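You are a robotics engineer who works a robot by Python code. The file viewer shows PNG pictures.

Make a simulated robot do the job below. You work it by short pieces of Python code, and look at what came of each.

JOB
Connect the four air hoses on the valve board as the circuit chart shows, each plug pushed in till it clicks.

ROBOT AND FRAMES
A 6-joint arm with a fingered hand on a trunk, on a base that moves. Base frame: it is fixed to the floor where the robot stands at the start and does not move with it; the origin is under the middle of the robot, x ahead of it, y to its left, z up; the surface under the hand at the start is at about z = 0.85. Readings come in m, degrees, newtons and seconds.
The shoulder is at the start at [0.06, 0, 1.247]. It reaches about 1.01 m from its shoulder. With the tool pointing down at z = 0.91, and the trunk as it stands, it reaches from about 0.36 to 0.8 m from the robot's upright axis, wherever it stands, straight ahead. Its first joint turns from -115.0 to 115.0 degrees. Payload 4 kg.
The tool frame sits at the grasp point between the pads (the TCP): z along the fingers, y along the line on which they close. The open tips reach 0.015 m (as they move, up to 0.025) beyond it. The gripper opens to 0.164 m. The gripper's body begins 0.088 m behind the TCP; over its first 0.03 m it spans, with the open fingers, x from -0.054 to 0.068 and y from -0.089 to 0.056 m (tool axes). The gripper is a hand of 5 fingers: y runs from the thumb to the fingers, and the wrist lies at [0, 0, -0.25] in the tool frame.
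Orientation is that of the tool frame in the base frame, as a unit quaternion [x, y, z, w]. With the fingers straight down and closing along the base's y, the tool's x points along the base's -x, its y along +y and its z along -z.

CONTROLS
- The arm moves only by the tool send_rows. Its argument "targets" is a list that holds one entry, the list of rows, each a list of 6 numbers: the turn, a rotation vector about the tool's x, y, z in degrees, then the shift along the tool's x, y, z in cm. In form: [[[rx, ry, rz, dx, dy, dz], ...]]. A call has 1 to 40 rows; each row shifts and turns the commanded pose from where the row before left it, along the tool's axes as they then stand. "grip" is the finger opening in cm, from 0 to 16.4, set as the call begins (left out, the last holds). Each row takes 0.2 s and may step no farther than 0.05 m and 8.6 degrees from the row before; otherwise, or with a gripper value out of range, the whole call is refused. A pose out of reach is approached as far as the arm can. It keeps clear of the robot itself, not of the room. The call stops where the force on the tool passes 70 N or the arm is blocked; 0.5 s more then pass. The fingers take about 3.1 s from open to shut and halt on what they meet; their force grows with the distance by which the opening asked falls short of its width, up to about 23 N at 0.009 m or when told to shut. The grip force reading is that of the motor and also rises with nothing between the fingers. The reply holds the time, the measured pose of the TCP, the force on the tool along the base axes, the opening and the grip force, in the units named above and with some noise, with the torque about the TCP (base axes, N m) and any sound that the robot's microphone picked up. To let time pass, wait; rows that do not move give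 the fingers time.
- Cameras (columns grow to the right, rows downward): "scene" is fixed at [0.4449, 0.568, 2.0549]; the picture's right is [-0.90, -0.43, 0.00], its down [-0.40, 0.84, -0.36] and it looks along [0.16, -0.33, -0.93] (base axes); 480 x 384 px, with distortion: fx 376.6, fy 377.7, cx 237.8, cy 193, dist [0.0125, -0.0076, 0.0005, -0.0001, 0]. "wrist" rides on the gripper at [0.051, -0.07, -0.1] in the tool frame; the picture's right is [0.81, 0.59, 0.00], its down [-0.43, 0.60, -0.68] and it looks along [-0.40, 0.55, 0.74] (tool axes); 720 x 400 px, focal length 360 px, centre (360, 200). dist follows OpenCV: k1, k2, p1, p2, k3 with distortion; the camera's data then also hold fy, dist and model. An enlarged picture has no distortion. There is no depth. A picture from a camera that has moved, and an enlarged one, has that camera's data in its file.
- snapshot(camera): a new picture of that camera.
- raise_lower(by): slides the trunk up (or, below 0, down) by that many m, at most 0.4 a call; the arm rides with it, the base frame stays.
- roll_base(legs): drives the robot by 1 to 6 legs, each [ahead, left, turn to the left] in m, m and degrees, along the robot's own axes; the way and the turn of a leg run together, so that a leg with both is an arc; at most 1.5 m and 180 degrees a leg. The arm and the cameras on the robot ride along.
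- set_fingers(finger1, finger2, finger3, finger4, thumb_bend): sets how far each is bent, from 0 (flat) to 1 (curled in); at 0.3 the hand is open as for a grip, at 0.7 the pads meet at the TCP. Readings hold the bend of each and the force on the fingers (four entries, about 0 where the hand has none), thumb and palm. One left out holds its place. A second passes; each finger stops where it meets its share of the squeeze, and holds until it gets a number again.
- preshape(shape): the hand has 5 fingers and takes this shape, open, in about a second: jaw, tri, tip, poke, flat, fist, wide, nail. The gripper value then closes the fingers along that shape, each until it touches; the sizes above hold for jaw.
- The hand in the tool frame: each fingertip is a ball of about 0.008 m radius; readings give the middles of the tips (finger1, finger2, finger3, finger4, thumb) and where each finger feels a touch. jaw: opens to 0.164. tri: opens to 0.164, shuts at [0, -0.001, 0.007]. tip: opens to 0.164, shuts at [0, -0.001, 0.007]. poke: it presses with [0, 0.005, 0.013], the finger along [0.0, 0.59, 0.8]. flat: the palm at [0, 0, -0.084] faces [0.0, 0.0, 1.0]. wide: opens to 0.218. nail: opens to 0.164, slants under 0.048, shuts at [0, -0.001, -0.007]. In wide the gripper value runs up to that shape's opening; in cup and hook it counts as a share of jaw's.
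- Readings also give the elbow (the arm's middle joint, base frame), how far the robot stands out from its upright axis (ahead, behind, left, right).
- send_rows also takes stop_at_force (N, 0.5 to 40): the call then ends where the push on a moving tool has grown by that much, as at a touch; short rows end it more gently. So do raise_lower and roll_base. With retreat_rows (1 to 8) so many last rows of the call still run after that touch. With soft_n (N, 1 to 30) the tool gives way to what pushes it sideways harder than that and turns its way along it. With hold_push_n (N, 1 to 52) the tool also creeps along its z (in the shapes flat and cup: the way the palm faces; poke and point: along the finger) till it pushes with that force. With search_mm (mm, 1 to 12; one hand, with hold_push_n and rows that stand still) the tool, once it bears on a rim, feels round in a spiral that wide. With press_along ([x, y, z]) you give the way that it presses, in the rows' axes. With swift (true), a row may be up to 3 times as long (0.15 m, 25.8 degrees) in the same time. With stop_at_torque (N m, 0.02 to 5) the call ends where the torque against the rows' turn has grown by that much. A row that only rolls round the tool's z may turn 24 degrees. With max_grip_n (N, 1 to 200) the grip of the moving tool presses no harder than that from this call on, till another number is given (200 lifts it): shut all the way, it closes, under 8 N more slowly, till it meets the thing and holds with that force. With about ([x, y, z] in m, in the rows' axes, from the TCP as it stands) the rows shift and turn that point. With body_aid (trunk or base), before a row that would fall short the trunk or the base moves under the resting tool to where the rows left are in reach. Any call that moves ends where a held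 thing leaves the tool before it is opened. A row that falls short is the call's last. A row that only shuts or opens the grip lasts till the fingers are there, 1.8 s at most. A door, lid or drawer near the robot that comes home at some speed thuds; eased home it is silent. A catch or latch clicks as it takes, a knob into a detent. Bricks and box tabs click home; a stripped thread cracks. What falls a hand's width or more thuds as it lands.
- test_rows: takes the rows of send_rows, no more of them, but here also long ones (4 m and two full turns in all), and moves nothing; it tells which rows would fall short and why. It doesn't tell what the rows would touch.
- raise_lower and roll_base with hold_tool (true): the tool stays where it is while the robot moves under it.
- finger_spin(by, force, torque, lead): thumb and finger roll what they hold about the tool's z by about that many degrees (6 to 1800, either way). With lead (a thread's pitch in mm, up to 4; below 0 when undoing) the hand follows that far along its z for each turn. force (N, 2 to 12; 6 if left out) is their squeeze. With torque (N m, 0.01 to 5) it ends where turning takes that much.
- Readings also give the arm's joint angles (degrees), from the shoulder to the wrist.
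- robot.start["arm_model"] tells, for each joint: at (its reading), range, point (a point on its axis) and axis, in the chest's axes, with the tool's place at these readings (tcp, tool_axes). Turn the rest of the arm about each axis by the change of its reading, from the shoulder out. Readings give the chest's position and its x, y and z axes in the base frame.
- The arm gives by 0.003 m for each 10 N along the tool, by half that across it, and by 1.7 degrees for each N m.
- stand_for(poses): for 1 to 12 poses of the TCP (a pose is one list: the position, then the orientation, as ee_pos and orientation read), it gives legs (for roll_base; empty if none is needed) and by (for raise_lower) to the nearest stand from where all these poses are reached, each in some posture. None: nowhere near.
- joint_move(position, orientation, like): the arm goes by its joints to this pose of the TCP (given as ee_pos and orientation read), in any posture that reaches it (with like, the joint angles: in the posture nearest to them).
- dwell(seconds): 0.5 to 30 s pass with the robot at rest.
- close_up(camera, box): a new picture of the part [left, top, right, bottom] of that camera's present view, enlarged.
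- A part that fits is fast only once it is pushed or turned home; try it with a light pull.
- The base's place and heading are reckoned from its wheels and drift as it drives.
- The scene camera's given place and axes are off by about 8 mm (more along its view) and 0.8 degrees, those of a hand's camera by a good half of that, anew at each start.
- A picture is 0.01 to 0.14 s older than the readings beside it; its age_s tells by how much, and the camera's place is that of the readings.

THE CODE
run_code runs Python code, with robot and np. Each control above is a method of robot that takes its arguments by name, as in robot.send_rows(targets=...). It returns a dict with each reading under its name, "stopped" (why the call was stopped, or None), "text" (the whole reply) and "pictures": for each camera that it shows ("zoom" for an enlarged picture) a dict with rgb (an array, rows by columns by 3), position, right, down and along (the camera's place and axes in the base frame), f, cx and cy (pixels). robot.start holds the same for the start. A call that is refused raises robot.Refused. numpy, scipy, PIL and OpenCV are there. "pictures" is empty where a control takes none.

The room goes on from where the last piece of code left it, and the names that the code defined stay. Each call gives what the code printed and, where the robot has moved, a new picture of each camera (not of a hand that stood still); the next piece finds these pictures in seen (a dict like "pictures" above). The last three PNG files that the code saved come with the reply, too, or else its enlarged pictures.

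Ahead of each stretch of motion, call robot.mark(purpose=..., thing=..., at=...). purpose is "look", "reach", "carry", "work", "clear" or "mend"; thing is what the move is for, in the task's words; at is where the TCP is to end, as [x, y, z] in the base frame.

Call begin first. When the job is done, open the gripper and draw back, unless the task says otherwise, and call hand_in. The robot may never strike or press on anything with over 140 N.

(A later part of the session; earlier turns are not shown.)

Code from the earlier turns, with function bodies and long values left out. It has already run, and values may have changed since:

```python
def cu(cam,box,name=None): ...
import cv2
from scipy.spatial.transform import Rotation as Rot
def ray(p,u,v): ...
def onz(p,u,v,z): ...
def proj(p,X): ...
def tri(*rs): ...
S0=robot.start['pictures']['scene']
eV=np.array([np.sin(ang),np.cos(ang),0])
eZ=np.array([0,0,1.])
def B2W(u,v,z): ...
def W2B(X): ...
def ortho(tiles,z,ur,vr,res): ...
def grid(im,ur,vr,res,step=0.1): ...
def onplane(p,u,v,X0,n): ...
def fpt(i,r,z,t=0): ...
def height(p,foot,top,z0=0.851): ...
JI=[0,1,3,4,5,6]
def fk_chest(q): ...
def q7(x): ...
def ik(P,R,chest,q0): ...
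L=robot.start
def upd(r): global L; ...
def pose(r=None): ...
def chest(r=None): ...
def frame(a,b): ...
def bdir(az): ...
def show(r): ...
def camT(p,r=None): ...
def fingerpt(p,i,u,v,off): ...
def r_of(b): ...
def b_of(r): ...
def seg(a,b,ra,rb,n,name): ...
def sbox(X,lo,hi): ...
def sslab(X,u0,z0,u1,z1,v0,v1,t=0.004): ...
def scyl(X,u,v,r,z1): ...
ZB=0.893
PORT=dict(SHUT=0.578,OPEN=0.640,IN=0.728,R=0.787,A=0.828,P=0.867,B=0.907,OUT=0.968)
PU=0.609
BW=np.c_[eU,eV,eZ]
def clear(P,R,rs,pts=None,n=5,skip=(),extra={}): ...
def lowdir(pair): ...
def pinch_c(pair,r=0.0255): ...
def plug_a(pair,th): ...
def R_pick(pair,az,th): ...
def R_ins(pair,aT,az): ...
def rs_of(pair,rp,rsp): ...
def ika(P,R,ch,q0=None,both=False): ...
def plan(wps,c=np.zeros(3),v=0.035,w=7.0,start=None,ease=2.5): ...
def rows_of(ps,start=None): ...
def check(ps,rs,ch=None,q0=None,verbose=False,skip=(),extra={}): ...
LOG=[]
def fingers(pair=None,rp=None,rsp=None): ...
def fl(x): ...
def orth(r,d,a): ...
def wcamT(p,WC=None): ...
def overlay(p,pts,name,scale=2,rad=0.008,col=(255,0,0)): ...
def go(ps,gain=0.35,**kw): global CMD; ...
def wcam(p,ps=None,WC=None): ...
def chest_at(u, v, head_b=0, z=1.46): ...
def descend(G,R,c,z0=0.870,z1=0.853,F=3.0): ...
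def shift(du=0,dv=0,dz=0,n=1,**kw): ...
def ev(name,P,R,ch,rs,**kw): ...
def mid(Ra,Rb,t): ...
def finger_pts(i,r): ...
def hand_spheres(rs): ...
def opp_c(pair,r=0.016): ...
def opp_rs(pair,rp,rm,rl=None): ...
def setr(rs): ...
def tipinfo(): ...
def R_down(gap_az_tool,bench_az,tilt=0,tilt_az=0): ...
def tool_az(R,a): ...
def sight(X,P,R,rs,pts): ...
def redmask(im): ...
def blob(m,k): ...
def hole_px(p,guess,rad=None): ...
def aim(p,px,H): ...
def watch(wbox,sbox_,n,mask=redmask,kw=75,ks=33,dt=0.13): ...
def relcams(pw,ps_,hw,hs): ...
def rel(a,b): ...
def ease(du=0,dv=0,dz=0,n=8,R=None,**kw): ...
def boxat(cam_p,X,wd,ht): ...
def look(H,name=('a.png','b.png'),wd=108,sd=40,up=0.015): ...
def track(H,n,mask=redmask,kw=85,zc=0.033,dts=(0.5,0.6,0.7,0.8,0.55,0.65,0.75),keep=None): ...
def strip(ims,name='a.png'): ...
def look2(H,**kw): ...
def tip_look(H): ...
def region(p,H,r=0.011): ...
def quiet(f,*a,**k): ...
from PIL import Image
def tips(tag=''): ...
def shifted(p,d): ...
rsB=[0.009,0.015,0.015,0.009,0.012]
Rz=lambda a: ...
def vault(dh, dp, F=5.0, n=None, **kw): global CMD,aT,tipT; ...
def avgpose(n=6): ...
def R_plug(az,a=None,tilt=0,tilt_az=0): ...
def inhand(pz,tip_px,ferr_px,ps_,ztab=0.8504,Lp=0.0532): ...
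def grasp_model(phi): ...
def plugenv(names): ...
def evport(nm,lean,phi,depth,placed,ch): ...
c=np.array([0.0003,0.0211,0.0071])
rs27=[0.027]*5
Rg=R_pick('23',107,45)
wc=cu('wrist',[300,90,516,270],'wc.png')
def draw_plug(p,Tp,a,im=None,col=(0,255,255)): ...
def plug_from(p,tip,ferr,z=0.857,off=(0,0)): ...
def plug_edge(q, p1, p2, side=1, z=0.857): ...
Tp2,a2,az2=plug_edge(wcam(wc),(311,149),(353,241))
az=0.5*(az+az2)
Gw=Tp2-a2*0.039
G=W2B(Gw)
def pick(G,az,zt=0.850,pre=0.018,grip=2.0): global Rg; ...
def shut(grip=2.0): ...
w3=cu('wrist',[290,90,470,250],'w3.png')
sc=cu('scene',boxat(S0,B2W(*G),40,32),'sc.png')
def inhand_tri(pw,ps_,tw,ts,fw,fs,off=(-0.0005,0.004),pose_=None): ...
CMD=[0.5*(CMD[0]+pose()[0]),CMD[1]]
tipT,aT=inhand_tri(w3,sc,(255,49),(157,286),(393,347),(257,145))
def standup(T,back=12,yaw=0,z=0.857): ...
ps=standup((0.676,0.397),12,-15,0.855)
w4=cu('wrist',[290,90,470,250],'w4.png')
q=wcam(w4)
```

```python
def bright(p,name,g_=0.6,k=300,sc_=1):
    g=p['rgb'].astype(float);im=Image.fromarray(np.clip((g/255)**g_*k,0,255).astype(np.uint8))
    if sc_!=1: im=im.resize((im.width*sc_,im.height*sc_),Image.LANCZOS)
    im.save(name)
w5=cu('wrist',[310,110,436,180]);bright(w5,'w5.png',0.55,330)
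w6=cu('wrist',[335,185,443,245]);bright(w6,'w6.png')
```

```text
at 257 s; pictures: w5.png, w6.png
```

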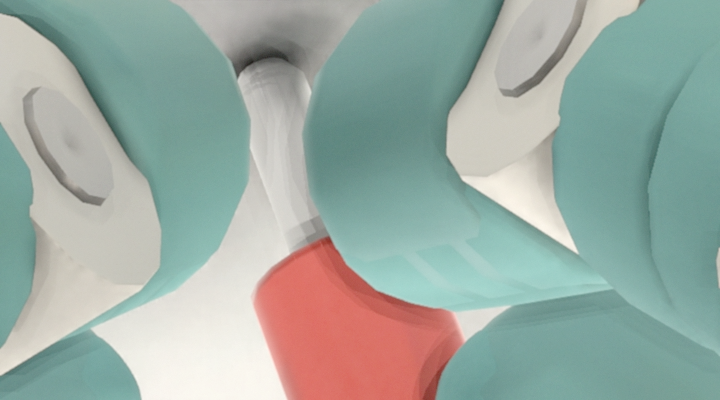

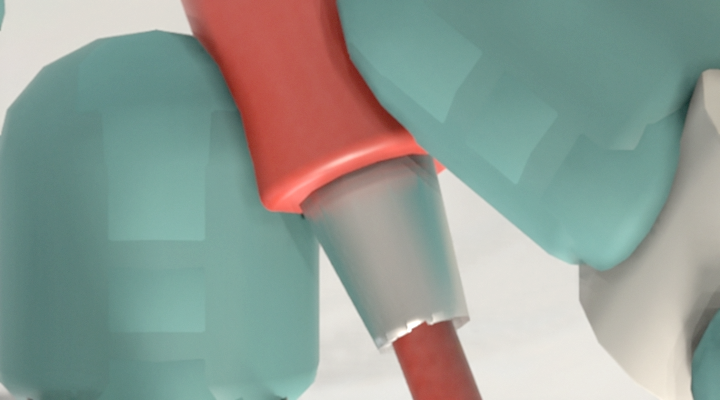

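```python
def inhand2(pa,tip_px,pb,ferr_px,ps_,ztab=0.8503,Lp=0.0532):
    Tp=onz(wcam(pa,ps_),*tip_px,ztab)
    o,d=ray(wcam(pb,ps_),*ferr_px);b=d@(o-Tp);s=-b-np.sqrt(b*b-((o-Tp)@(o-Tp)-Lp**2));Fe=o+d*s
    tT=ps_[1].T@(Tp-ps_[0]);fT=ps_[1].T@(Fe-ps_[0]);a=(tT-fT)/Lp;n=np.array([0,a[2],-a[1]]);t=np.array(L['fingertips']);m=(t[1]+t[2])/2
    print('tip',np.round(tT*1000,1),'ferr',np.round(fT*1000,1),'a',a,'phi',np.round(np.degrees(np.arctan2(-a[1],a[2])),1),'offset from tips',np.round((tT-m)@n*1000,1),'s',np.round((tT-m)@a*1000,1),'ferr dist',round(s,4))
    return tT,a
Pm=list(pose())
for dz in (-0.0007,0,0.0007): tT,a=inhand2(w5,(273,77),w6,(423,335),Pm,0.8503+dz)
tT,a=inhand2(w5,(273,77),w6,(423,335),Pm)
o,d=ray(wcam(w6,Pm),423,335)
print('ferrule end dia by size',np.hypot(468-379,30)/w6['f'], 'earlier',127/2882.8)
Image.fromarray(draw_plug(wcam(w4,Pm),Pm[0]+Pm[1]@tT,Pm[1]@a)).save('a.png')
```

```text
tip [-0.4 -1.8 40.9] ferr [-3.5 31.6 -0.4] a [ 0.058  -0.6286  0.7755] phi 39.0 offset from tips 8.0 s 37.1 ferr dist 0.1529
tip [-0.1 -2.3 39.9] ferr [-2.  28.7 -3.3] a [ 0.0355 -0.5825  0.8121] phi 35.7 offset from tips 4.8 s 37.1 ferr dist 0.1485
tip [ 0.3 -2.8 38.9] ferr [-0.8 26.5 -5.5] a [ 0.0203 -0.5502  0.8348] phi 33.4 offset from tips 2.4 s 36.7 ferr dist 0.1452
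tip [-0.1 -2.3 39.9] ferr [-2.  28.7 -3.3] a [ 0.0355 -0.5825  0.8121] phi 35.7 offset from tips 4.8 s 37.1 ferr dist 0.1485
ferrule end dia by size 0.03909594092139554 earlier 0.044054391563757456
at 257 s; pictures: a.png
```

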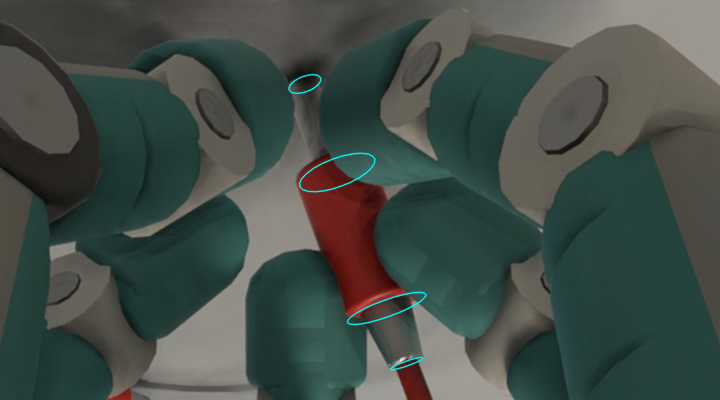

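```python
CMD=[Pm[0]+B2W(0,0.0004,-0.0010),Pm[1]]
tipT=np.array([0.0002,-0.0026,0.0393]);aT=np.array([0.01,-0.53,0.848]);aT/=np.linalg.norm(aT);cT=tipT-aT*0.037
print('plug dir',W2B(CMD[1]@aT))
r=vault(5,2,F=3.0);tips();print(aT,tipT)
w5=cu('wrist',[310,110,436,180]);bright(w5,'w5.png',0.55,330)
w6=cu('wrist',[335,185,443,245]);bright(w6,'w6.png')
```

```text
plug dir [ 0.0114  0.1472 -0.989 ]
t 258.4 stopped None B [0.6746 0.4069 0.888 ] F [-1.0, 0.6, 0.6] T [-0.02, -0.02, -0.01] q [17.5, 72.3, 0.0, 96.9, -59.0, 21.4, 150.8]
  bend [0.65, 0.65, 0.65, 0.65, 0.65] ff [0.1, 14.5, 14.2, 0.0, 0.0, 0.0] gap 0.0197 gf 0.1 {'touch': [None, [0.0057, 0.0152, 0.0073], [-0.0068, 0.0153, 0.0087], None, None]}
  meas-cmd mm [-0.7  0.6 -0.6] deg [ 0.25 -0.17  0.08]
  r [18.5 17.4 18.4 17.1 17.8] az [ 109.   41.  -39. -105. -179.] z [7.1 7.  7.  5.8 6.8]
    pair [0.6862 0.3925 0.8856] [0.6632 0.391  0.8857] sep 23.0
    touch 1 [-5.6 -2.1  0.3] tool [-5.6  2.   0.3]
    touch 2 [ 4.9 -1.5 -1.2] tool [4.9 1.1 1.7]
[ 0.01   -0.4227  0.9062] [0.0002 0.0014 0.0415]
at 258 s; pictures: scene, wrist, w5.png, w6.png
```

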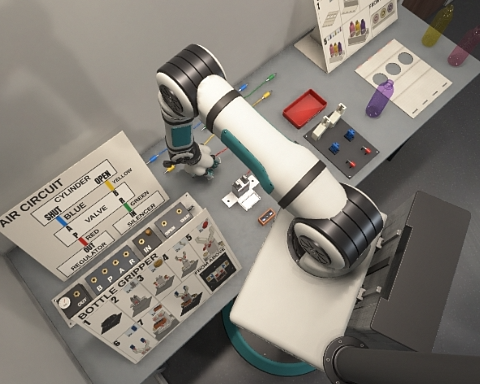

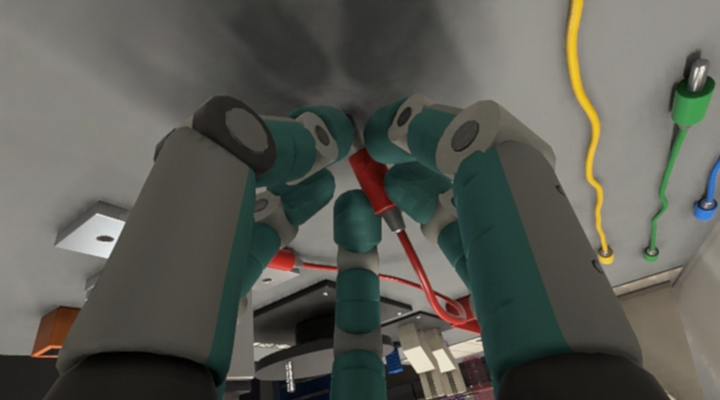

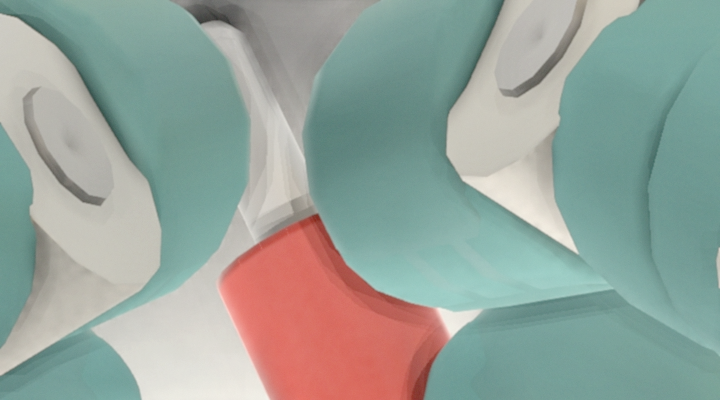

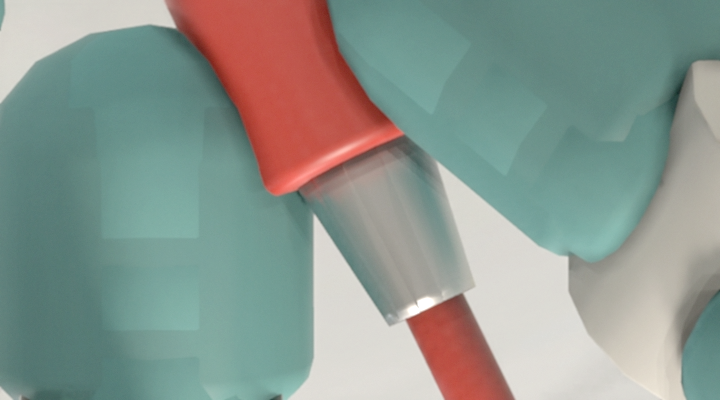

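```python
CMD=list(pose())
robot.mark(purpose='carry',thing='red hose, first plug to regulator OUT',at=fl(CMD[0]+eZ*0.012))
r=go([(CMD[0]+eZ*0.004*(i+1),CMD[1]) for i in range(3)],grip=1.0,max_grip_n=15);tips()
w3=cu('wrist',[290,90,470,250],'w3.png')
```

```text
t 259.6 stopped None B [0.6745 0.4059 0.8998] F [0.1, -0.1, 0.0] T [0.01, -0.01, 0.01] q [17.6, 70.5, 0.0, 98.4, -58.3, 21.6, 150.0]
  bend [0.68, 0.65, 0.65, 0.68, 0.68] ff [0.1, 5.4, 4.6, 0.1, 0.0, 0.0] gap 0.0093 gf 0.0 {'touch': [None, [0.0079, 0.0111, 0.0087], [-0.0072, 0.0128, 0.01], None, None]}
  meas-cmd mm [-0.1 -1.  -0.2] deg [0. 0. 0.]
  r [12.3 15.8 16.1 14.2 13.2] az [ 110.   45.  -48. -107.  180.] z [5.9 8.1 7.2 6.1 7. ]
    pair [0.686  0.393  0.8957] [0.6628 0.3932 0.8962] sep 23.2
    touch 1 [-3.3 -0.2 -0.6] tool [-3.3 -0.1  0.6]
    touch 2 [ 4.9 -2.8 -2. ] tool [4.8 2.1 2.8]
at 260 s; pictures: scene, wrist, w3.png
```

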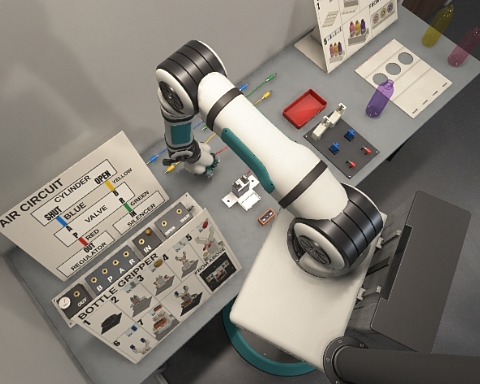

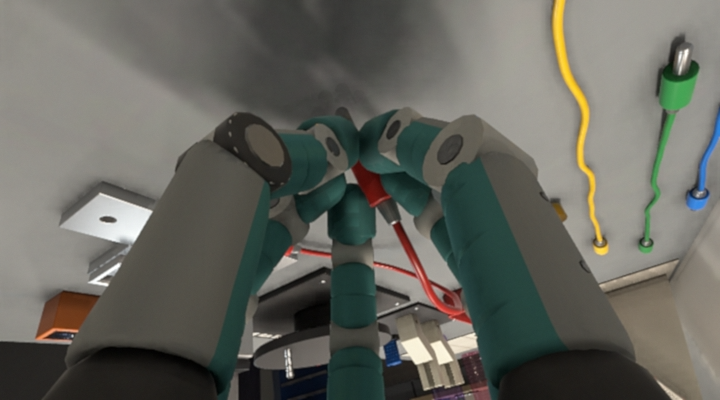

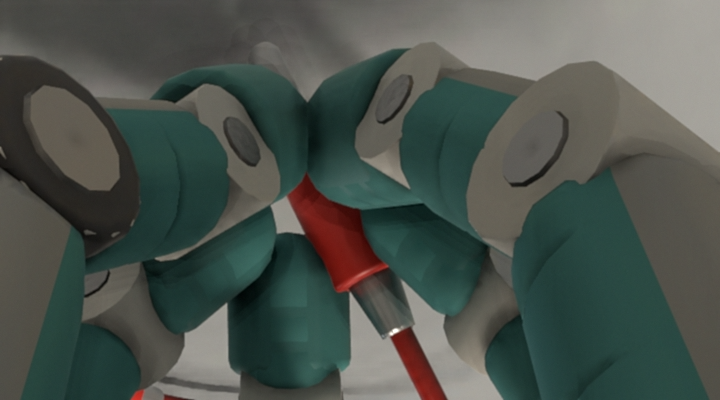

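```python
r=upd(robot.dwell(seconds=2.5));show(r);tips()
w3=cu('wrist',[290,90,470,250],'w3.png')
```

```text
t 262.6 stopped None B [0.6748 0.4062 0.8998] F [-0.4, 0.5, 0.0] T [0.01, 0.02, 0.04] q [17.6, 70.5, 0.0, 98.3, -58.2, 21.6, 149.9]
  bend [0.68, 0.66, 0.66, 0.68, 0.68] ff [0.0, 17.4, 16.9, 0.0, 0.1, 0.0] gap 0.0096 gf 0.1 {'touch': [None, [0.0059, 0.012, 0.0091], [-0.0063, 0.0123, 0.009], None, None]}
  r [12.3 15.5 15.8 14.2 13.2] az [ 110.   47.  -46. -107.  180.] z [5.9 7.7 6.6 6.1 7. ]
    pair [0.6864 0.3939 0.8959] [0.6638 0.3933 0.8969] sep 22.6
    touch 1 [-5.4 -1.9 -0.9] tool [-5.4  1.4  1.4]
    touch 2 [ 5.1 -1.8 -1.9] tool [5.  1.2 2.4]
at 263 s; pictures: scene, wrist, w3.png
```

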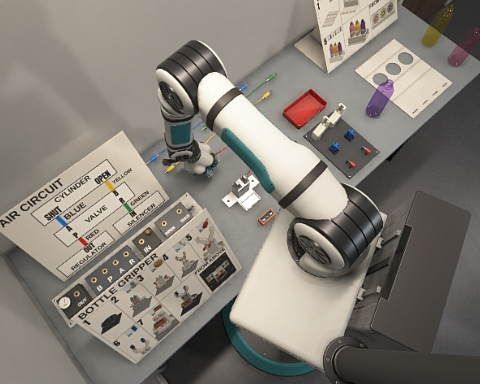

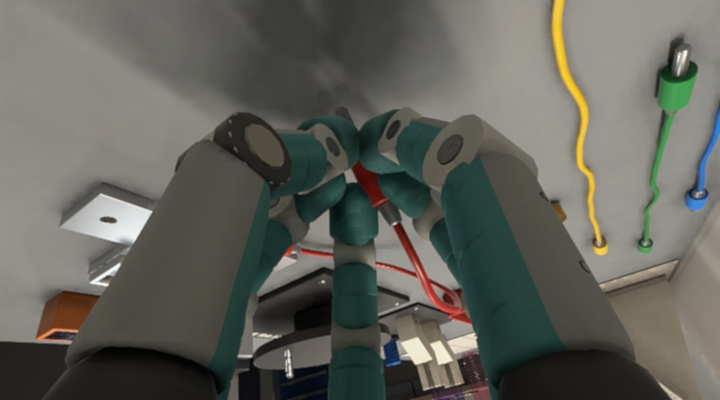

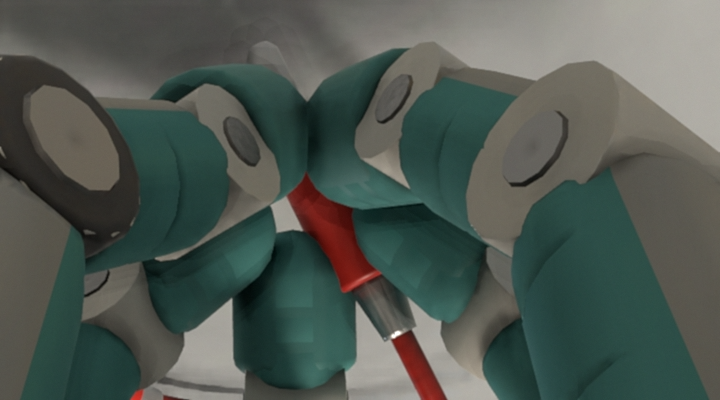

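```python
rsC=[0.013,0.016,0.016,0.014,0.013]
Rv=R_down(0,-95)
ps=plan([(B2W(0.66,0.42,0.98),Rv),(B2W(0.612,0.445,1.11),Rv)],v=0.03,w=6)
ps=ps[:-1];ps+=plan([(B2W(0.607,0.447,1.235),Rv)],v=0.014,start=ps[-1],ease=1.2)
check(ps,rsC);print(np.round([np.linalg.norm(r[3:]) for r in rows_of(ps)],1))
robot.mark(purpose='carry',thing='red hose, first plug to regulator OUT',at=fl(ps[-1][0]))
r=go(ps);tips()
s4=cu('scene',boxat(S0,B2W(0.6,0.40,1.1),120,96));Image.fromarray(s4['rgb']).resize((960,768)).save('s4.png')
```

```text
20 rows; qmin [ 18.  13.  98. -58.  14.  92.] qmax [ 25.  70. 129.  -0.  38. 150.] maxstep [ 3.  5.  4. 23.  3. 23.] end [ 22.  13. 129.  -0.  38.  95.] 
    [(38, 'table', 'f5tip', 0), (39, 'air', 'cam', 0), (52, 'module', 'f4prox', 0), (91, 'blocks', 'f5prox', 0), (100, 'bsign', 'f4prox', 8)]
[0.8 1.7 2.5 2.6 2.9 2.9 2.9 2.9 2.1 0.9 1.3 1.3 1.3 1.3 1.3 1.3 1.3 1.3 1.3 0.9]
t 267.2 stopped None B [0.6078 0.4462 1.2341] F [-0.4, -1.0, 0.5] T [0.01, -0.03, 0.0] q [22.4, 13.5, 0.0, 128.7, 0.2, 37.9, 94.6]
  bend [0.68, 0.67, 0.67, 0.68, 0.68] ff [0.0, 27.2, 27.0, 0.0, 0.0, 0.0] gap 0.0099 gf 0.0 {'touch': [None, [0.0072, 0.011, 0.0103], [-0.0068, 0.0098, 0.0111], None, None]}
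  meas-cmd mm [ 0.8 -0.8 -0.9] deg [-0.04  0.23 -0.04]
  r [12.5 14.3 13.2 13.5 13.2] az [ 108.   54.  -47. -111.  180.] z [6.9 6.6 6.8 6.1 7. ]
    pair [0.6186 0.4368 1.2275] [0.5975 0.4381 1.2273] sep 21.2
    touch 1 [-4.6 -2.2 -3.7] tool [-4.4  2.6  3.7]
    touch 2 [ 2.7 -1.  -4.3] tool [2.8 0.8 4.3]
at 267 s; pictures: scene, wrist, s4.png
```

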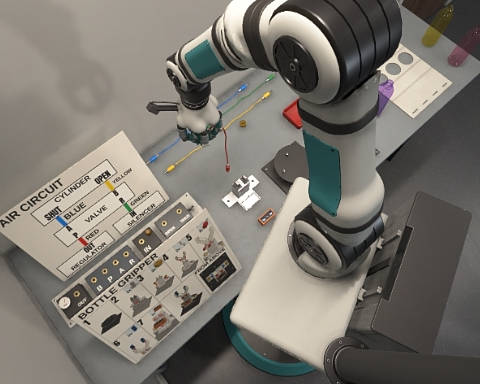

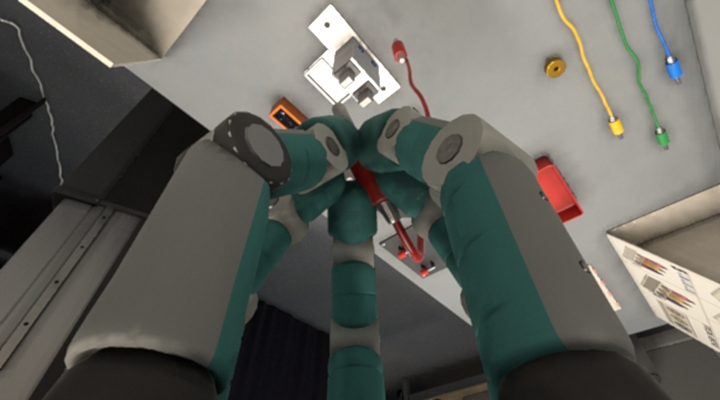

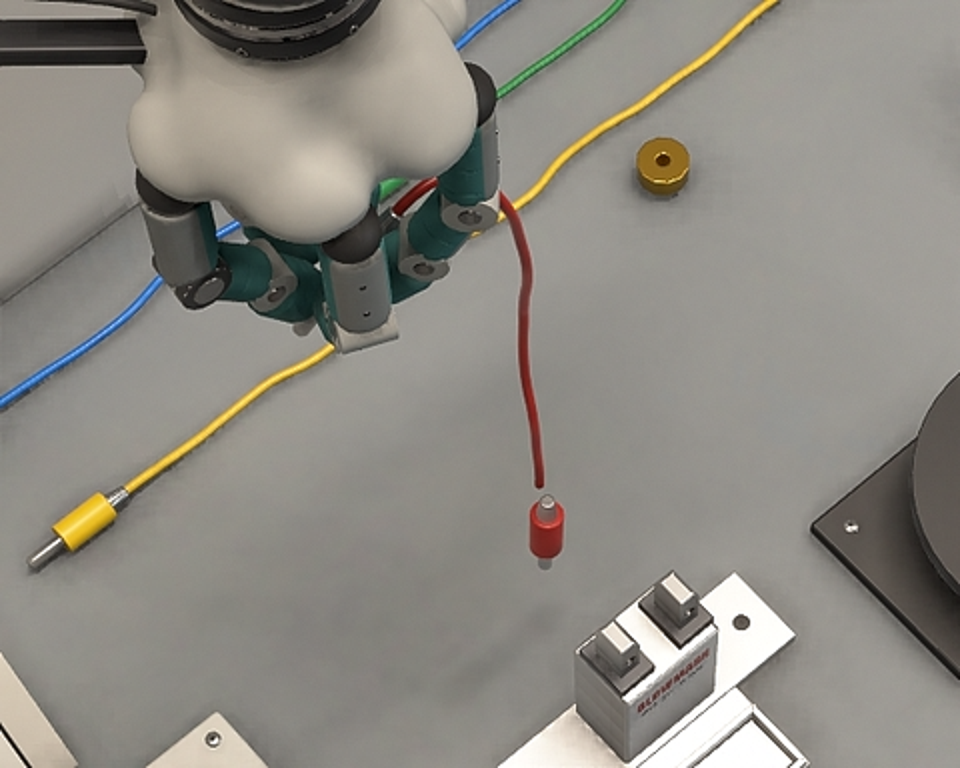

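```python
w4=cu('wrist',[290,90,470,250],'w4.png')
s5=cu('scene',boxat(S0,CMD[0],50,40));Image.fromarray(s5['rgb']).resize((960,768)).save('s5.png')
for r in LOG[-7:]: print(r['t'],r['finger forces'][1:3],r['fingertips'][1:3],r.get('touch',[0,0,0])[1:3])
```

```text
250.3 [5.8, 5.6] [[0.0134, 0.0099, 0.0039], [-0.0134, 0.01, 0.0036]] [[0.0077, 0.0085, 0.0049], [-0.0078, 0.009, 0.005]]
254.4 [9.3, 9.0] [[0.0118, 0.014, 0.0072], [-0.0121, 0.015, 0.0061]] [[0.0055, 0.0152, 0.0084], [-0.007, 0.0153, 0.0064]]
256.0 [11.5, 11.4] [[0.0118, 0.014, 0.0072], [-0.0121, 0.015, 0.0061]] [[0.006, 0.0155, 0.0078], [-0.0067, 0.0161, 0.0082]]
257.3 [13.3, 12.8] [[0.0123, 0.0166, 0.0069], [-0.0117, 0.0142, 0.007]] [[0.0071, 0.0157, 0.0065], [-0.0065, 0.0166, 0.0085]]
258.4 [14.5, 14.2] [[0.0113, 0.0132, 0.007], [-0.0117, 0.0142, 0.007]] [[0.0057, 0.0152, 0.0073], [-0.0068, 0.0153, 0.0087]]
259.6 [5.4, 4.6] [[0.0112, 0.0112, 0.0081], [-0.012, 0.0107, 0.0072]] [[0.0079, 0.0111, 0.0087], [-0.0072, 0.0128, 0.01]]
267.2 [27.2, 27.0] [[0.0116, 0.0084, 0.0066], [-0.0096, 0.009, 0.0068]] [[0.0072, 0.011, 0.0103], [-0.0068, 0.0098, 0.0111]]
at 271 s; pictures: w4.png, s5.png
```

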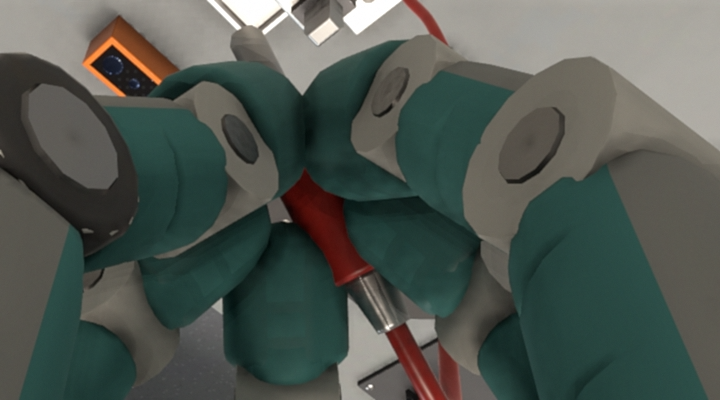

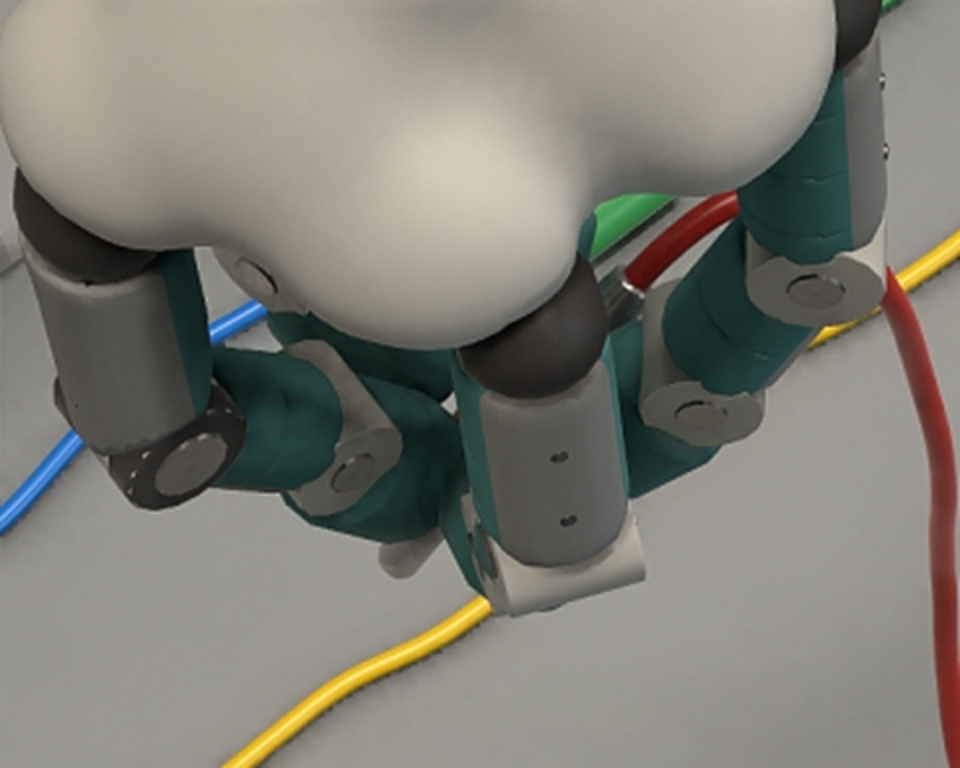

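```python
r=go([tuple(CMD)]*2,grip=2.2);tips()
import re
def hang_px(p,box):
    m=redmask(p['rgb'])[box[1]:box[3],box[0]:box[2]].astype(np.uint8)
    m=cv2.morphologyEx(m,cv2.MORPH_OPEN,np.ones((7,7),np.uint8));ys,xs=np.nonzero(m)
    return (xs.mean()+box[0],ys.mean()+box[1]) if len(xs) else None
obs=[]
for i in range(9):
    s=robot.snapshot(camera='wrist');p=s['pictures']['wrist'];px=hang_px(p,(360,10,450,95))
    obs.append((s.get('t'),px));
print(s['text'][:200],[k for k in s]); 
for t_,px in obs: print(t_,px and W2B(onz(wcam(p),*px,0.96)))
Image.fromarray(p['rgb']).save('w.png')
print(W2B(tri(ray(wcam(seen['wrist']),399,52),ray(s4,547/2,533/2))[0]))
```

```text
t 275.0 stopped None B [0.6082 0.4462 1.2343] F [-0.3, -0.3, -1.3] T [-0.03, -0.03, 0.01] q [22.4, 13.5, 0.0, 128.6, 0.2, 38.0, 94.6]
  bend [0.64, 0.64, 0.65, 0.65, 0.65] ff [0.1, 22.9, 23.7, 0.1, 0.1, 0.1] gap 0.0225 gf 0.1 {'touch': [None, [0.0067, 0.0168, 0.01], [-0.0045, 0.0178, 0.0091], None, None]}
  meas-cmd mm [ 0.9 -0.5 -0.4] deg [-0.02  0.15 -0.02]
  r [19.1 20.2 18.1 18.2 19.2] az [ 111.   35.  -29. -104.  179.] z [7.4 6.  5.8 6.8 7.1]
    pair [0.6183 0.4288 1.2283] [0.5981 0.4311 1.2285] sep 20.4
    touch 1 [-5.   0.1 -4. ] tool [-5.   0.3  4. ]
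    touch 2 [ 4.  -2.3 -3.3] tool [4.2 1.9 3.3]
taken ['stopped', 'text', 'taken', 'pictures']
None [0.594  0.3882 0.96  ]
None [0.594  0.3882 0.96  ]
None [0.594  0.3882 0.96  ]
None [0.594  0.3882 0.96  ]
None [0.5937 0.3886 0.96  ]
None [0.594  0.3889 0.96  ]
None [0.5937 0.3886 0.96  ]
None [0.594  0.3882 0.96  ]
None [0.594  0.3882 0.96  ]
[0.5982 0.3731 0.9392]
at 275 s; pictures: scene, wrist, w.png
```

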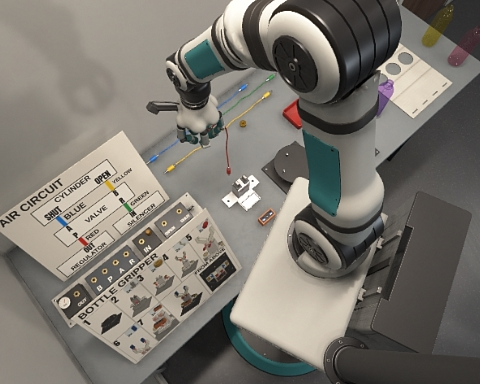

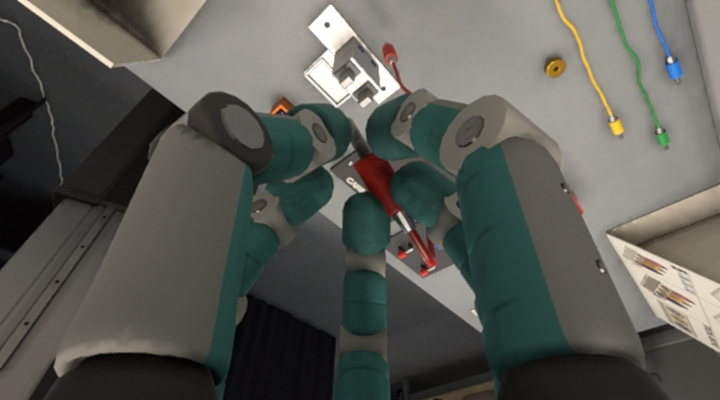

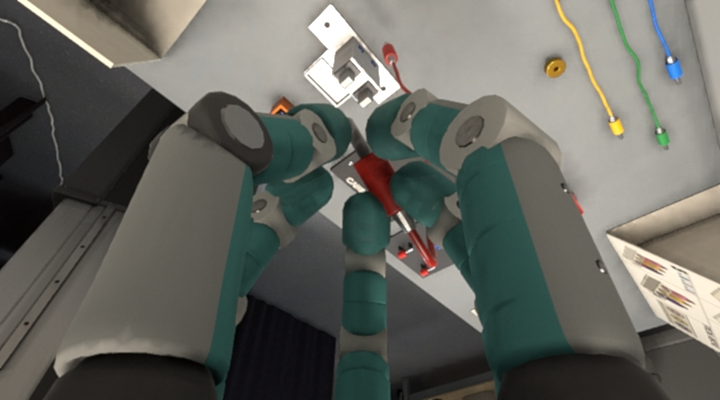

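```python
def trap(P0,P1,vmax=0.045,ramp=5.4):
    D=np.linalg.norm(P1-P0);n=int(np.ceil(D/vmax+ramp));tt=np.linspace(0,n,n*50+1)
    v=np.clip(np.minimum(tt,n-tt)/ramp,0,1);s=np.cumsum(v);s/=s[-1]
    return [P0+(P1-P0)*s[50*(i+1)] for i in range(n)]
rsD=[0.019]*5
P0=CMD[0].copy();P1=B2W(0.600,0.848,1.238);Rv=CMD[1]
XS=trap(P0,P1);n=len(XS)
ps=[(X+eZ*0.022*min(1,(i+1)/3,(n-1-i)/3),Rv) for i,X in enumerate(XS)]
ps+=[(P1-eZ*0.010,Rv),(P1-eZ*0.020,Rv),(P1+B2W(0,0.004,-0.026),Rv)]
ps+=plan([(B2W(0.602,0.895,1.185),Rv),(B2W(0.604,0.925,1.135),Rv)],v=0.014,start=ps[-1],ease=1.5)
check(ps,rsD);print(np.round([np.linalg.norm(r[3:]) for r in rows_of(ps)],1))
r=go(ps);tips()
s4=cu('scene',boxat(S0,B2W(0.6,0.83,0.95),120,96));Image.fromarray(s4['rgb']).resize((960,768)).save('s4.png')
```

```text
27 rows; qmin [-28.  11.  82.  -0.  38.  95.] qmax [ 22.  51. 129.   0.  50. 145.] maxstep [6. 3. 5. 0. 2. 5.] end [-28.  51.  82.   0.  46. 145.] 
    [(75, 'bsign', 'f4mid', 26), (76, 'lwall', 'cam', 26), (86, 'rib2', 'f3prox', 26), (158, 'rib1', 'f4tip', 6), (164, 'air', 'f1prox', 26)]
[0.8 1.4 2.1 2.7 3.5 4.1 4.2 4.2 4.2 4.1 3.5 2.7 2.1 1.4 0.8 1.  1.  0.7 0.7 1.4 1.4 1.4 1.4 1.4 1.4 1.4 0.7]
t 281.6 stopped None B [0.6051 0.9275 1.1393] F [0.5, -0.2, 0.1] T [-0.01, 0.01, 0.03] q [-28.2, 50.7, 0.0, 82.6, 0.3, 46.7, 145.2]
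  bend [0.64, 0.65, 0.65, 0.65, 0.65] ff [0.0, 0.1, 0.0, 0.0, 0.0, 0.1] gap 0.0217 gf 0.0 {'heard': 'thud'}
  meas-cmd mm [1.1 2.5 4.3] deg [-0.01  0.1  -0.02]
  >> heard: thud
  r [19.1 18.5 19.3 18.2 19.2] az [ 111.   31.  -36. -104.  179.] z [7.4 5.4 7.3 6.8 7.1]
    pair [0.6133 0.9109 1.1339] [0.5925 0.9129 1.1321] sep 21.0
at 282 s; pictures: scene, wrist, s4.png
```

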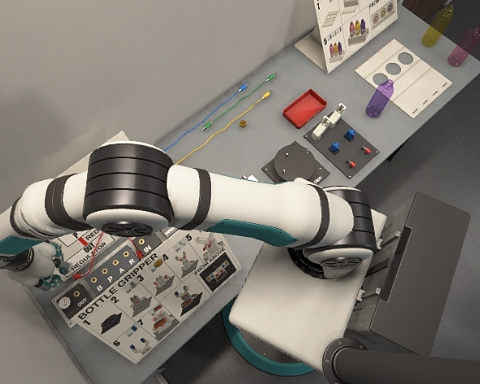

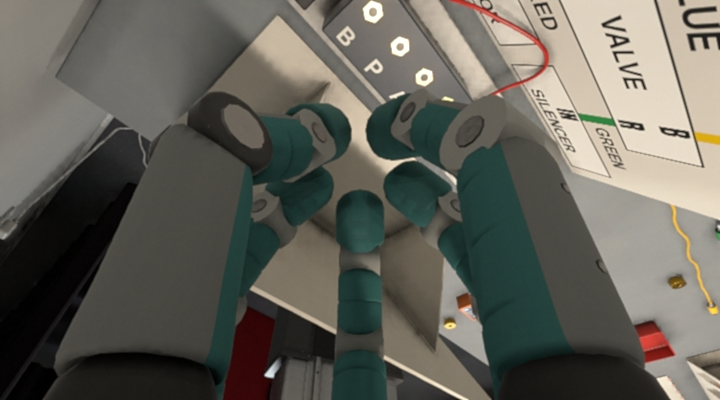

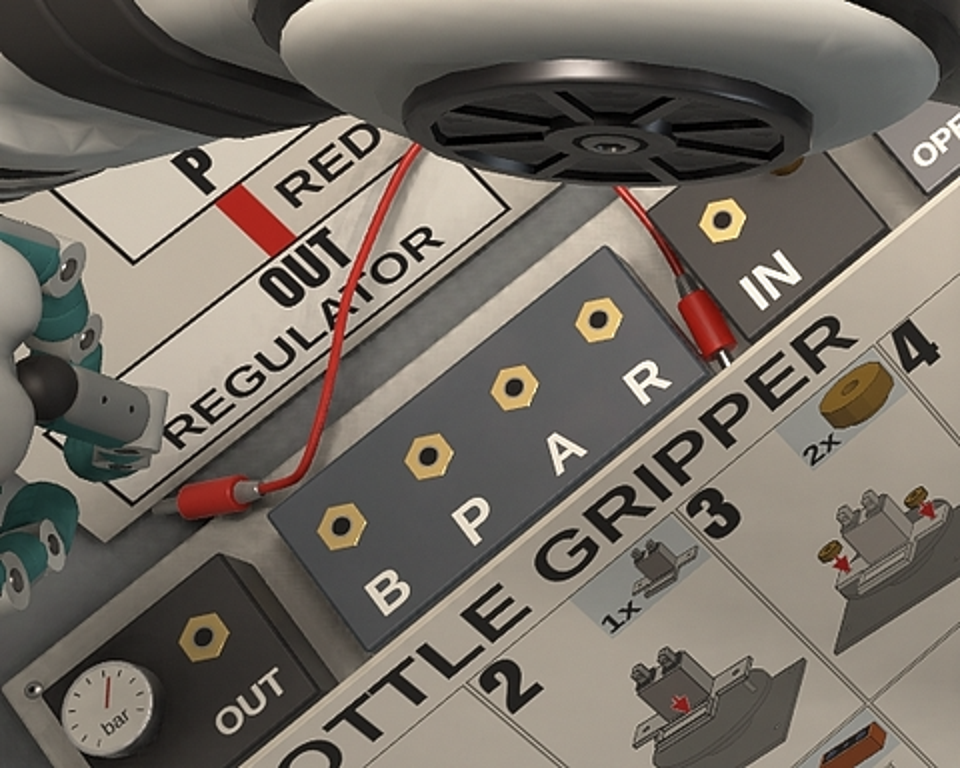

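```python
sb=cu('scene',boxat(S0,B2W(0.61,0.76,0.88),40,32));Image.fromarray(sb['rgb']).resize((960,768)).save('sb.png')
sa=cu('scene',boxat(S0,B2W(0.66,0.93,0.87),50,40));Image.fromarray(sa['rgb']).resize((960,768)).save('sa.png')
wh=cu('wrist',[360,0,576,120],'wh.png')
```

```text
at 282 s; pictures: sb.png, sa.png, wh.png
```

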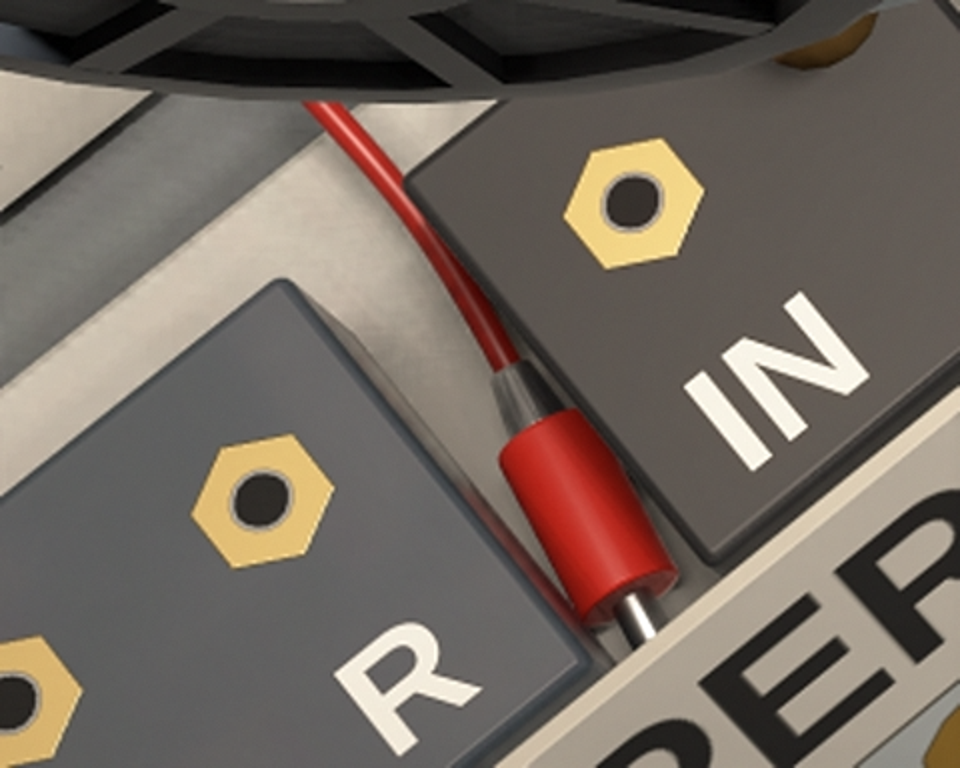

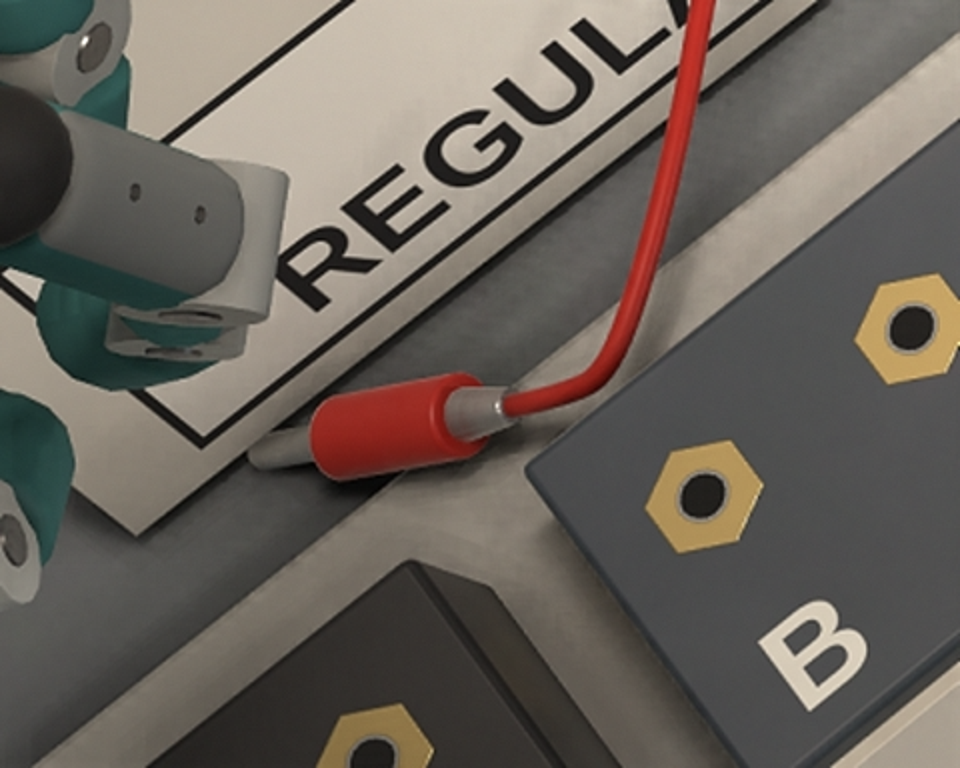

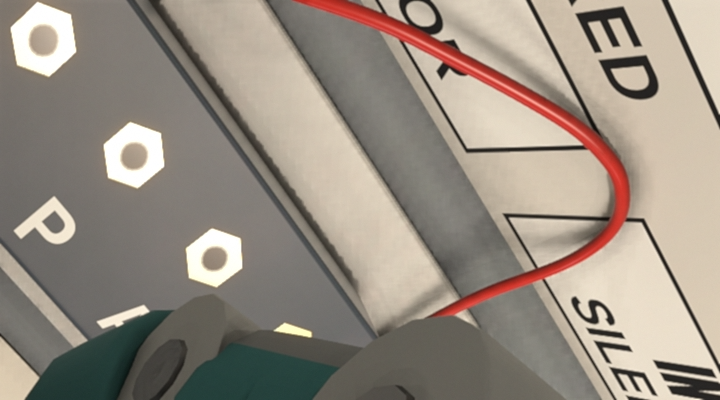

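```python
CMD=list(pose())
qw=wcam(wh)
def on_sign(p,u,v,off=0.0):
    o,d=ray(p,u,v);A=B2W(0.676,0.7,0.853);n=np.cross(B2W(0.825,0.7,1.115)-A,eV);n/=np.linalg.norm(n)
    if n[2]<0:n=-n
    return o+d*((A+n*off-o)@n)/(d@n)
# port offsets seen by the wrist now
for nm,px in [('B',(43,39)),('P',(134,155)),('A',(215,257))]: print(nm,W2B(onz(qw,*px,ZB)))
for nm,p,px in [('B',sa,(703/2,496/2)),('P',sa,(912/2,327/2)),('R',sb,(260/2,500/2)),('IN',sb,(633/2,202/2))]: print('scene',nm,W2B(onz(p,*px,ZB)))
print('apex',W2B(on_sign(qw,622,190,0.002)))
def match(pa,A,pb,B,off):
    pb=shifted(pb,off);Bd=np.array(B,float);s=np.r_[0,np.cumsum(np.linalg.norm(np.diff(Bd,axis=0),axis=1))];ss=np.linspace(0,s[-1],400)
    Bi=np.c_[np.interp(ss,s,Bd[:,0]),np.interp(ss,s,Bd[:,1])]
    for a in A:
        res=[tri(ray(pa,*a),ray(pb,*b)) for b in Bi];i=int(np.argmin([r[1][0] for r in res]));print(a,np.round(Bi[i]),W2B(res[i][0]),res[i][1][0])
Bs=np.array([(265,488),(296,478),(310,445),(333,380),(347,300),(375,215),(398,170),(418,146)])/2
match(qw,[(315,3),(400,30),(480,70),(550,110),(600,147)],s4,Bs,(-0.004,0.005))
print('plug b',W2B(onz(sb,507/2,368/2,0.865)),W2B(onz(sb,635/2,600/2,0.865)))
print('plug a',W2B(onz(sa,502/2,407/2,0.872)),W2B(onz(sa,252/2,455/2,0.853)))
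Bs=np.array([(507,368),(470,295),(420,220),(370,160),(315,103)])/2
match(qw,[(440,314),(490,292),(540,274)],sb,Bs,(-0.004,0.005))
```

```text
B [0.6072 0.9139 0.893 ]
P [0.6074 0.8738 0.893 ]
A [0.6078 0.8338 0.893 ]
scene B [0.6116 0.9068 0.893 ]
scene P [0.6117 0.8671 0.893 ]
scene R [0.6115 0.7879 0.893 ]
scene IN [0.6112 0.7283 0.893 ]
apex [0.7056 0.7838 0.9091]
(315, 3) [169. 173.] [0.6662 0.8738 0.8921] 0.0001
(400, 30) [176. 143.] [0.6795 0.8562 0.899 ] 0.0001
(480, 70) [185. 115.] [0.6902 0.837  0.9066] 0.0
(550, 110) [197.  89.] [0.6992 0.818  0.9111] 0.0
(600, 147) [209.  73.] [0.7036 0.8029 0.9143] 0.0014
plug b [0.6142 0.7552 0.865 ] [0.5777 0.761  0.865 ]
plug a [0.6527 0.9268 0.872 ] [0.6808 0.9654 0.853 ]
(440, 314) [172.  67.] [0.6494 0.7573 0.8684] 0.0
(490, 292) [158.  52.] [0.6611 0.7556 0.8661] 0.0051
(540, 274) [158.  52.] [0.6698 0.7531 0.863 ] 0.0124
at 282 s; pictures: none, as the robot has not moved
```

```python
ODO=np.array([-0.0042,0.0068])
def evport(nm,lean,phi,depth,placed,ch,rs=None):
    tp,a=grasp_model(phi);R=R_plug(lean+180,a);P=B2W(PU,PORT[nm],ZB-depth)-R@tp
    s=ika(P,R,ch,both=True)
    if s is None: return None
    cl=clear(P,R,rs or rsB,s[1],n=3,skip=('table',),extra=plugenv(placed))
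    return np.round(s[0][0][JI]).astype(int).tolist(),cl
cp,cR=chest()
for vv,dz in [(0.42,0),(0.55,0)]:
    ch=(cp+B2W(0,vv-0.42,dz),cR);print('base',vv,dz)
    for nm in ('OPEN','SHUT','IN'):
        for lean in (70,80,90,100,110): print('  ',nm,lean,evport(nm,lean,41,0.008,[],ch))
    ev('pick yellow',B2W(0.768,0.49,0.859)-R_pick('23',90,45)@c,R_pick('23',90,45),ch,rs27)
```

```text
base 0.42 0
   OPEN 70 ([-16, 84, 68, -22, 66, 164], [(-5, 'cone', 'f5mid'), (3, 'air', 'cam'), (5, 'blocks', 'f5tip')])
   OPEN 80 ([-18, 82, 73, -28, 62, 162], [(-12, 'cone', 'f5mid'), (5, 'blocks', 'f5tip'), (22, 'air', 'cam')])
   OPEN 90 ([-20, 80, 78, -35, 58, 161], [(-11, 'cone', 'f5mid'), (5, 'blocks', 'f5tip'), (43, 'air', 'cam')])
   OPEN 100 ([-23, 78, 84, -42, 53, 161], [(-3, 'cone', 'f5mid'), (5, 'blocks', 'f5tip'), (28, 'bsign', 'wrist')])
   OPEN 110 ([-24, 76, 89, -51, 49, 163], [(-1, 'bsign', 'wrist'), (5, 'blocks', 'f5tip'), (5, 'cone', 'f5mid')])
   SHUT 70 ([-11, 80, 77, -27, 60, 164], [(3, 'air', 'cam'), (5, 'blocks', 'f5tip'), (27, 'cone', 'f5prox')])
   SHUT 80 ([-13, 79, 82, -34, 56, 164], [(5, 'blocks', 'f5tip'), (18, 'cone', 'f5prox'), (22, 'air', 'cam')])
   SHUT 90 ([-15, 77, 87, -41, 52, 164], [(5, 'blocks', 'f5tip'), (17, 'cone', 'f5prox'), (43, 'air', 'cam')])
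   SHUT 100 ([-17, 76, 92, -50, 48, 165], [(5, 'blocks', 'f5tip'), (23, 'cone', 'f5prox'), (28, 'bsign', 'wrist')])
   SHUT 110 ([-19, 74, 97, -61, 44, 169], [(-1, 'bsign', 'wrist'), (5, 'blocks', 'f5tip'), (27, 'rib1', 'palm')])
   IN 70 ([-22, 92, 49, -17, 78, 163], [(3, 'air', 'cam'), (5, 'blocks', 'f5tip'), (13, 'cone', 'f2tip')])
   IN 80 ([-24, 89, 55, -22, 73, 160], [(5, 'blocks', 'f5tip'), (14, 'cone', 'f2tip'), (22, 'air', 'cam')])
   IN 90 ([-27, 86, 61, -28, 68, 158], [(5, 'blocks', 'f5tip'), (15, 'cone', 'f2tip'), (43, 'air', 'cam')])
   IN 100 ([-29, 84, 68, -34, 63, 156], [(5, 'blocks', 'f5tip'), (17, 'cone', 'f2tip'), (27, 'bsign', 'fore')])
   IN 110 ([-31, 81, 74, -41, 57, 155], [(-1, 'bsign', 'wrist'), (5, 'blocks', 'f5tip'), (10, 'rib2', 'wrist')])
    pick yellow [[35, 92, 61, 56, 56, 33], [35, 92, 61, -124, -56, -147]] [(45, 'wall', 'cam'), (47, 'air', 'f5prox'), (143, 'module', 'f4prox')]
base 0.55 0
   OPEN 70 ([-4, 78, 85, -34, 55, 165], [(-5, 'cone', 'f5mid'), (3, 'air', 'cam'), (5, 'blocks', 'f5tip')])
   OPEN 80 ([-6, 76, 89, -41, 51, 166], [(-12, 'cone', 'f5mid'), (5, 'blocks', 'f5tip'), (22, 'air', 'cam')])
   OPEN 90 ([-9, 75, 94, -50, 47, 167], [(-11, 'cone', 'f5mid'), (5, 'blocks', 'f5tip'), (43, 'air', 'cam')])
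   OPEN 100 ([-10, 74, 99, -61, 44, 171], [(-3, 'cone', 'f5mid'), (5, 'blocks', 'f5tip'), (28, 'bsign', 'wrist')])
   OPEN 110 ([-12, 73, 104, -73, 42, 176], [(-1, 'bsign', 'wrist'), (5, 'blocks', 'f5tip'), (5, 'cone', 'f5mid')])
   SHUT 70 ([2, 76, 90, -41, 51, 166], [(3, 'air', 'cam'), (5, 'blocks', 'f5tip'), (27, 'cone', 'f5prox')])
   SHUT 80 ([0, 75, 95, -49, 47, 168], [(5, 'blocks', 'f5tip'), (18, 'cone', 'f5prox'), (22, 'air', 'cam')])
   SHUT 90 ([-2, 74, 99, -60, 44, 171], [(5, 'blocks', 'f5tip'), (17, 'cone', 'f5prox'), (43, 'air', 'cam')])
   SHUT 100 ([-3, 73, 104, -72, 42, 176], [(5, 'blocks', 'f5tip'), (23, 'cone', 'f5prox'), (28, 'bsign', 'wrist')])
   SHUT 110 ([-4, 73, 109, -86, 41, -178], [(-1, 'bsign', 'wrist'), (5, 'blocks', 'f5tip'), (27, 'rib1', 'palm')])
   IN 70 ([-12, 81, 75, -26, 62, 164], [(3, 'air', 'cam'), (5, 'blocks', 'f5tip'), (13, 'cone', 'f2tip')])
   IN 80 ([-15, 79, 79, -32, 58, 163], [(5, 'blocks', 'f5tip'), (14, 'cone', 'f2tip'), (22, 'air', 'cam')])
   IN 90 ([-17, 78, 84, -39, 54, 163], [(5, 'blocks', 'f5tip'), (15, 'cone', 'f2tip'), (43, 'air', 'cam')])
   IN 100 ([-19, 76, 89, -48, 49, 164], [(5, 'blocks', 'f5tip'), (17, 'cone', 'f2tip'), (28, 'bsign', 'wrist')])
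   IN 110 ([-21, 75, 95, -58, 46, 167], [(-1, 'bsign', 'wrist'), (5, 'blocks', 'f5tip'), (10, 'rib2', 'wrist')])
    pick yellow [[47, 98, 46, 44, 67, 36], [47, 98, 46, -136, -67, -144]] [(45, 'wall', 'cam'), (47, 'air', 'f5prox'), (143, 'module', 'f4prox')]
at 282 s; pictures: none, as the robot has not moved
```

```python
so=cu('scene',boxat(S0,B2W(0.6,0.40,1.1),120,96))
Tp,a_,az=plug_from(so,(31/2,567/2),(126/2,492/2),off=(-0.001,0.0045))
G=W2B(Tp-a_*0.039);Rg=R_pick('23',az,45);print(G)
ps=plan([(B2W(0.62,0.72,1.12),mid(CMD[1],Rg,0.15)),(B2W(0.68,0.52,1.03),mid(CMD[1],Rg,0.6)),(B2W(G[0]-0.01,G[1],0.93),Rg),(B2W(G[0],G[1],0.880),Rg)],c,v=0.04,w=7)
check(ps,rs27)
```

```text
len 53.3 az 90.9 tip [0.7644 0.5328 0.857 ]
[0.765  0.4938 0.857 ]
17 rows; qmin [-28.  37.  65.   0.  25.  31.] qmax [ 35.  88. 117.  57.  56. 145.] maxstep [ 6.  9. 11. 10.  7. 16.] end [34. 88. 65. 56. 56. 32.] 
    [(21, 'table', 'f2tip', 16), (27, 'air', 'f5tip', 13), (48, 'wall', 'cam', 16), (74, 'bsign', 'f4mid', 0), (74, 'rib2', 'f4mid', 1)]
at 282 s; pictures: 468_zoom.png
```

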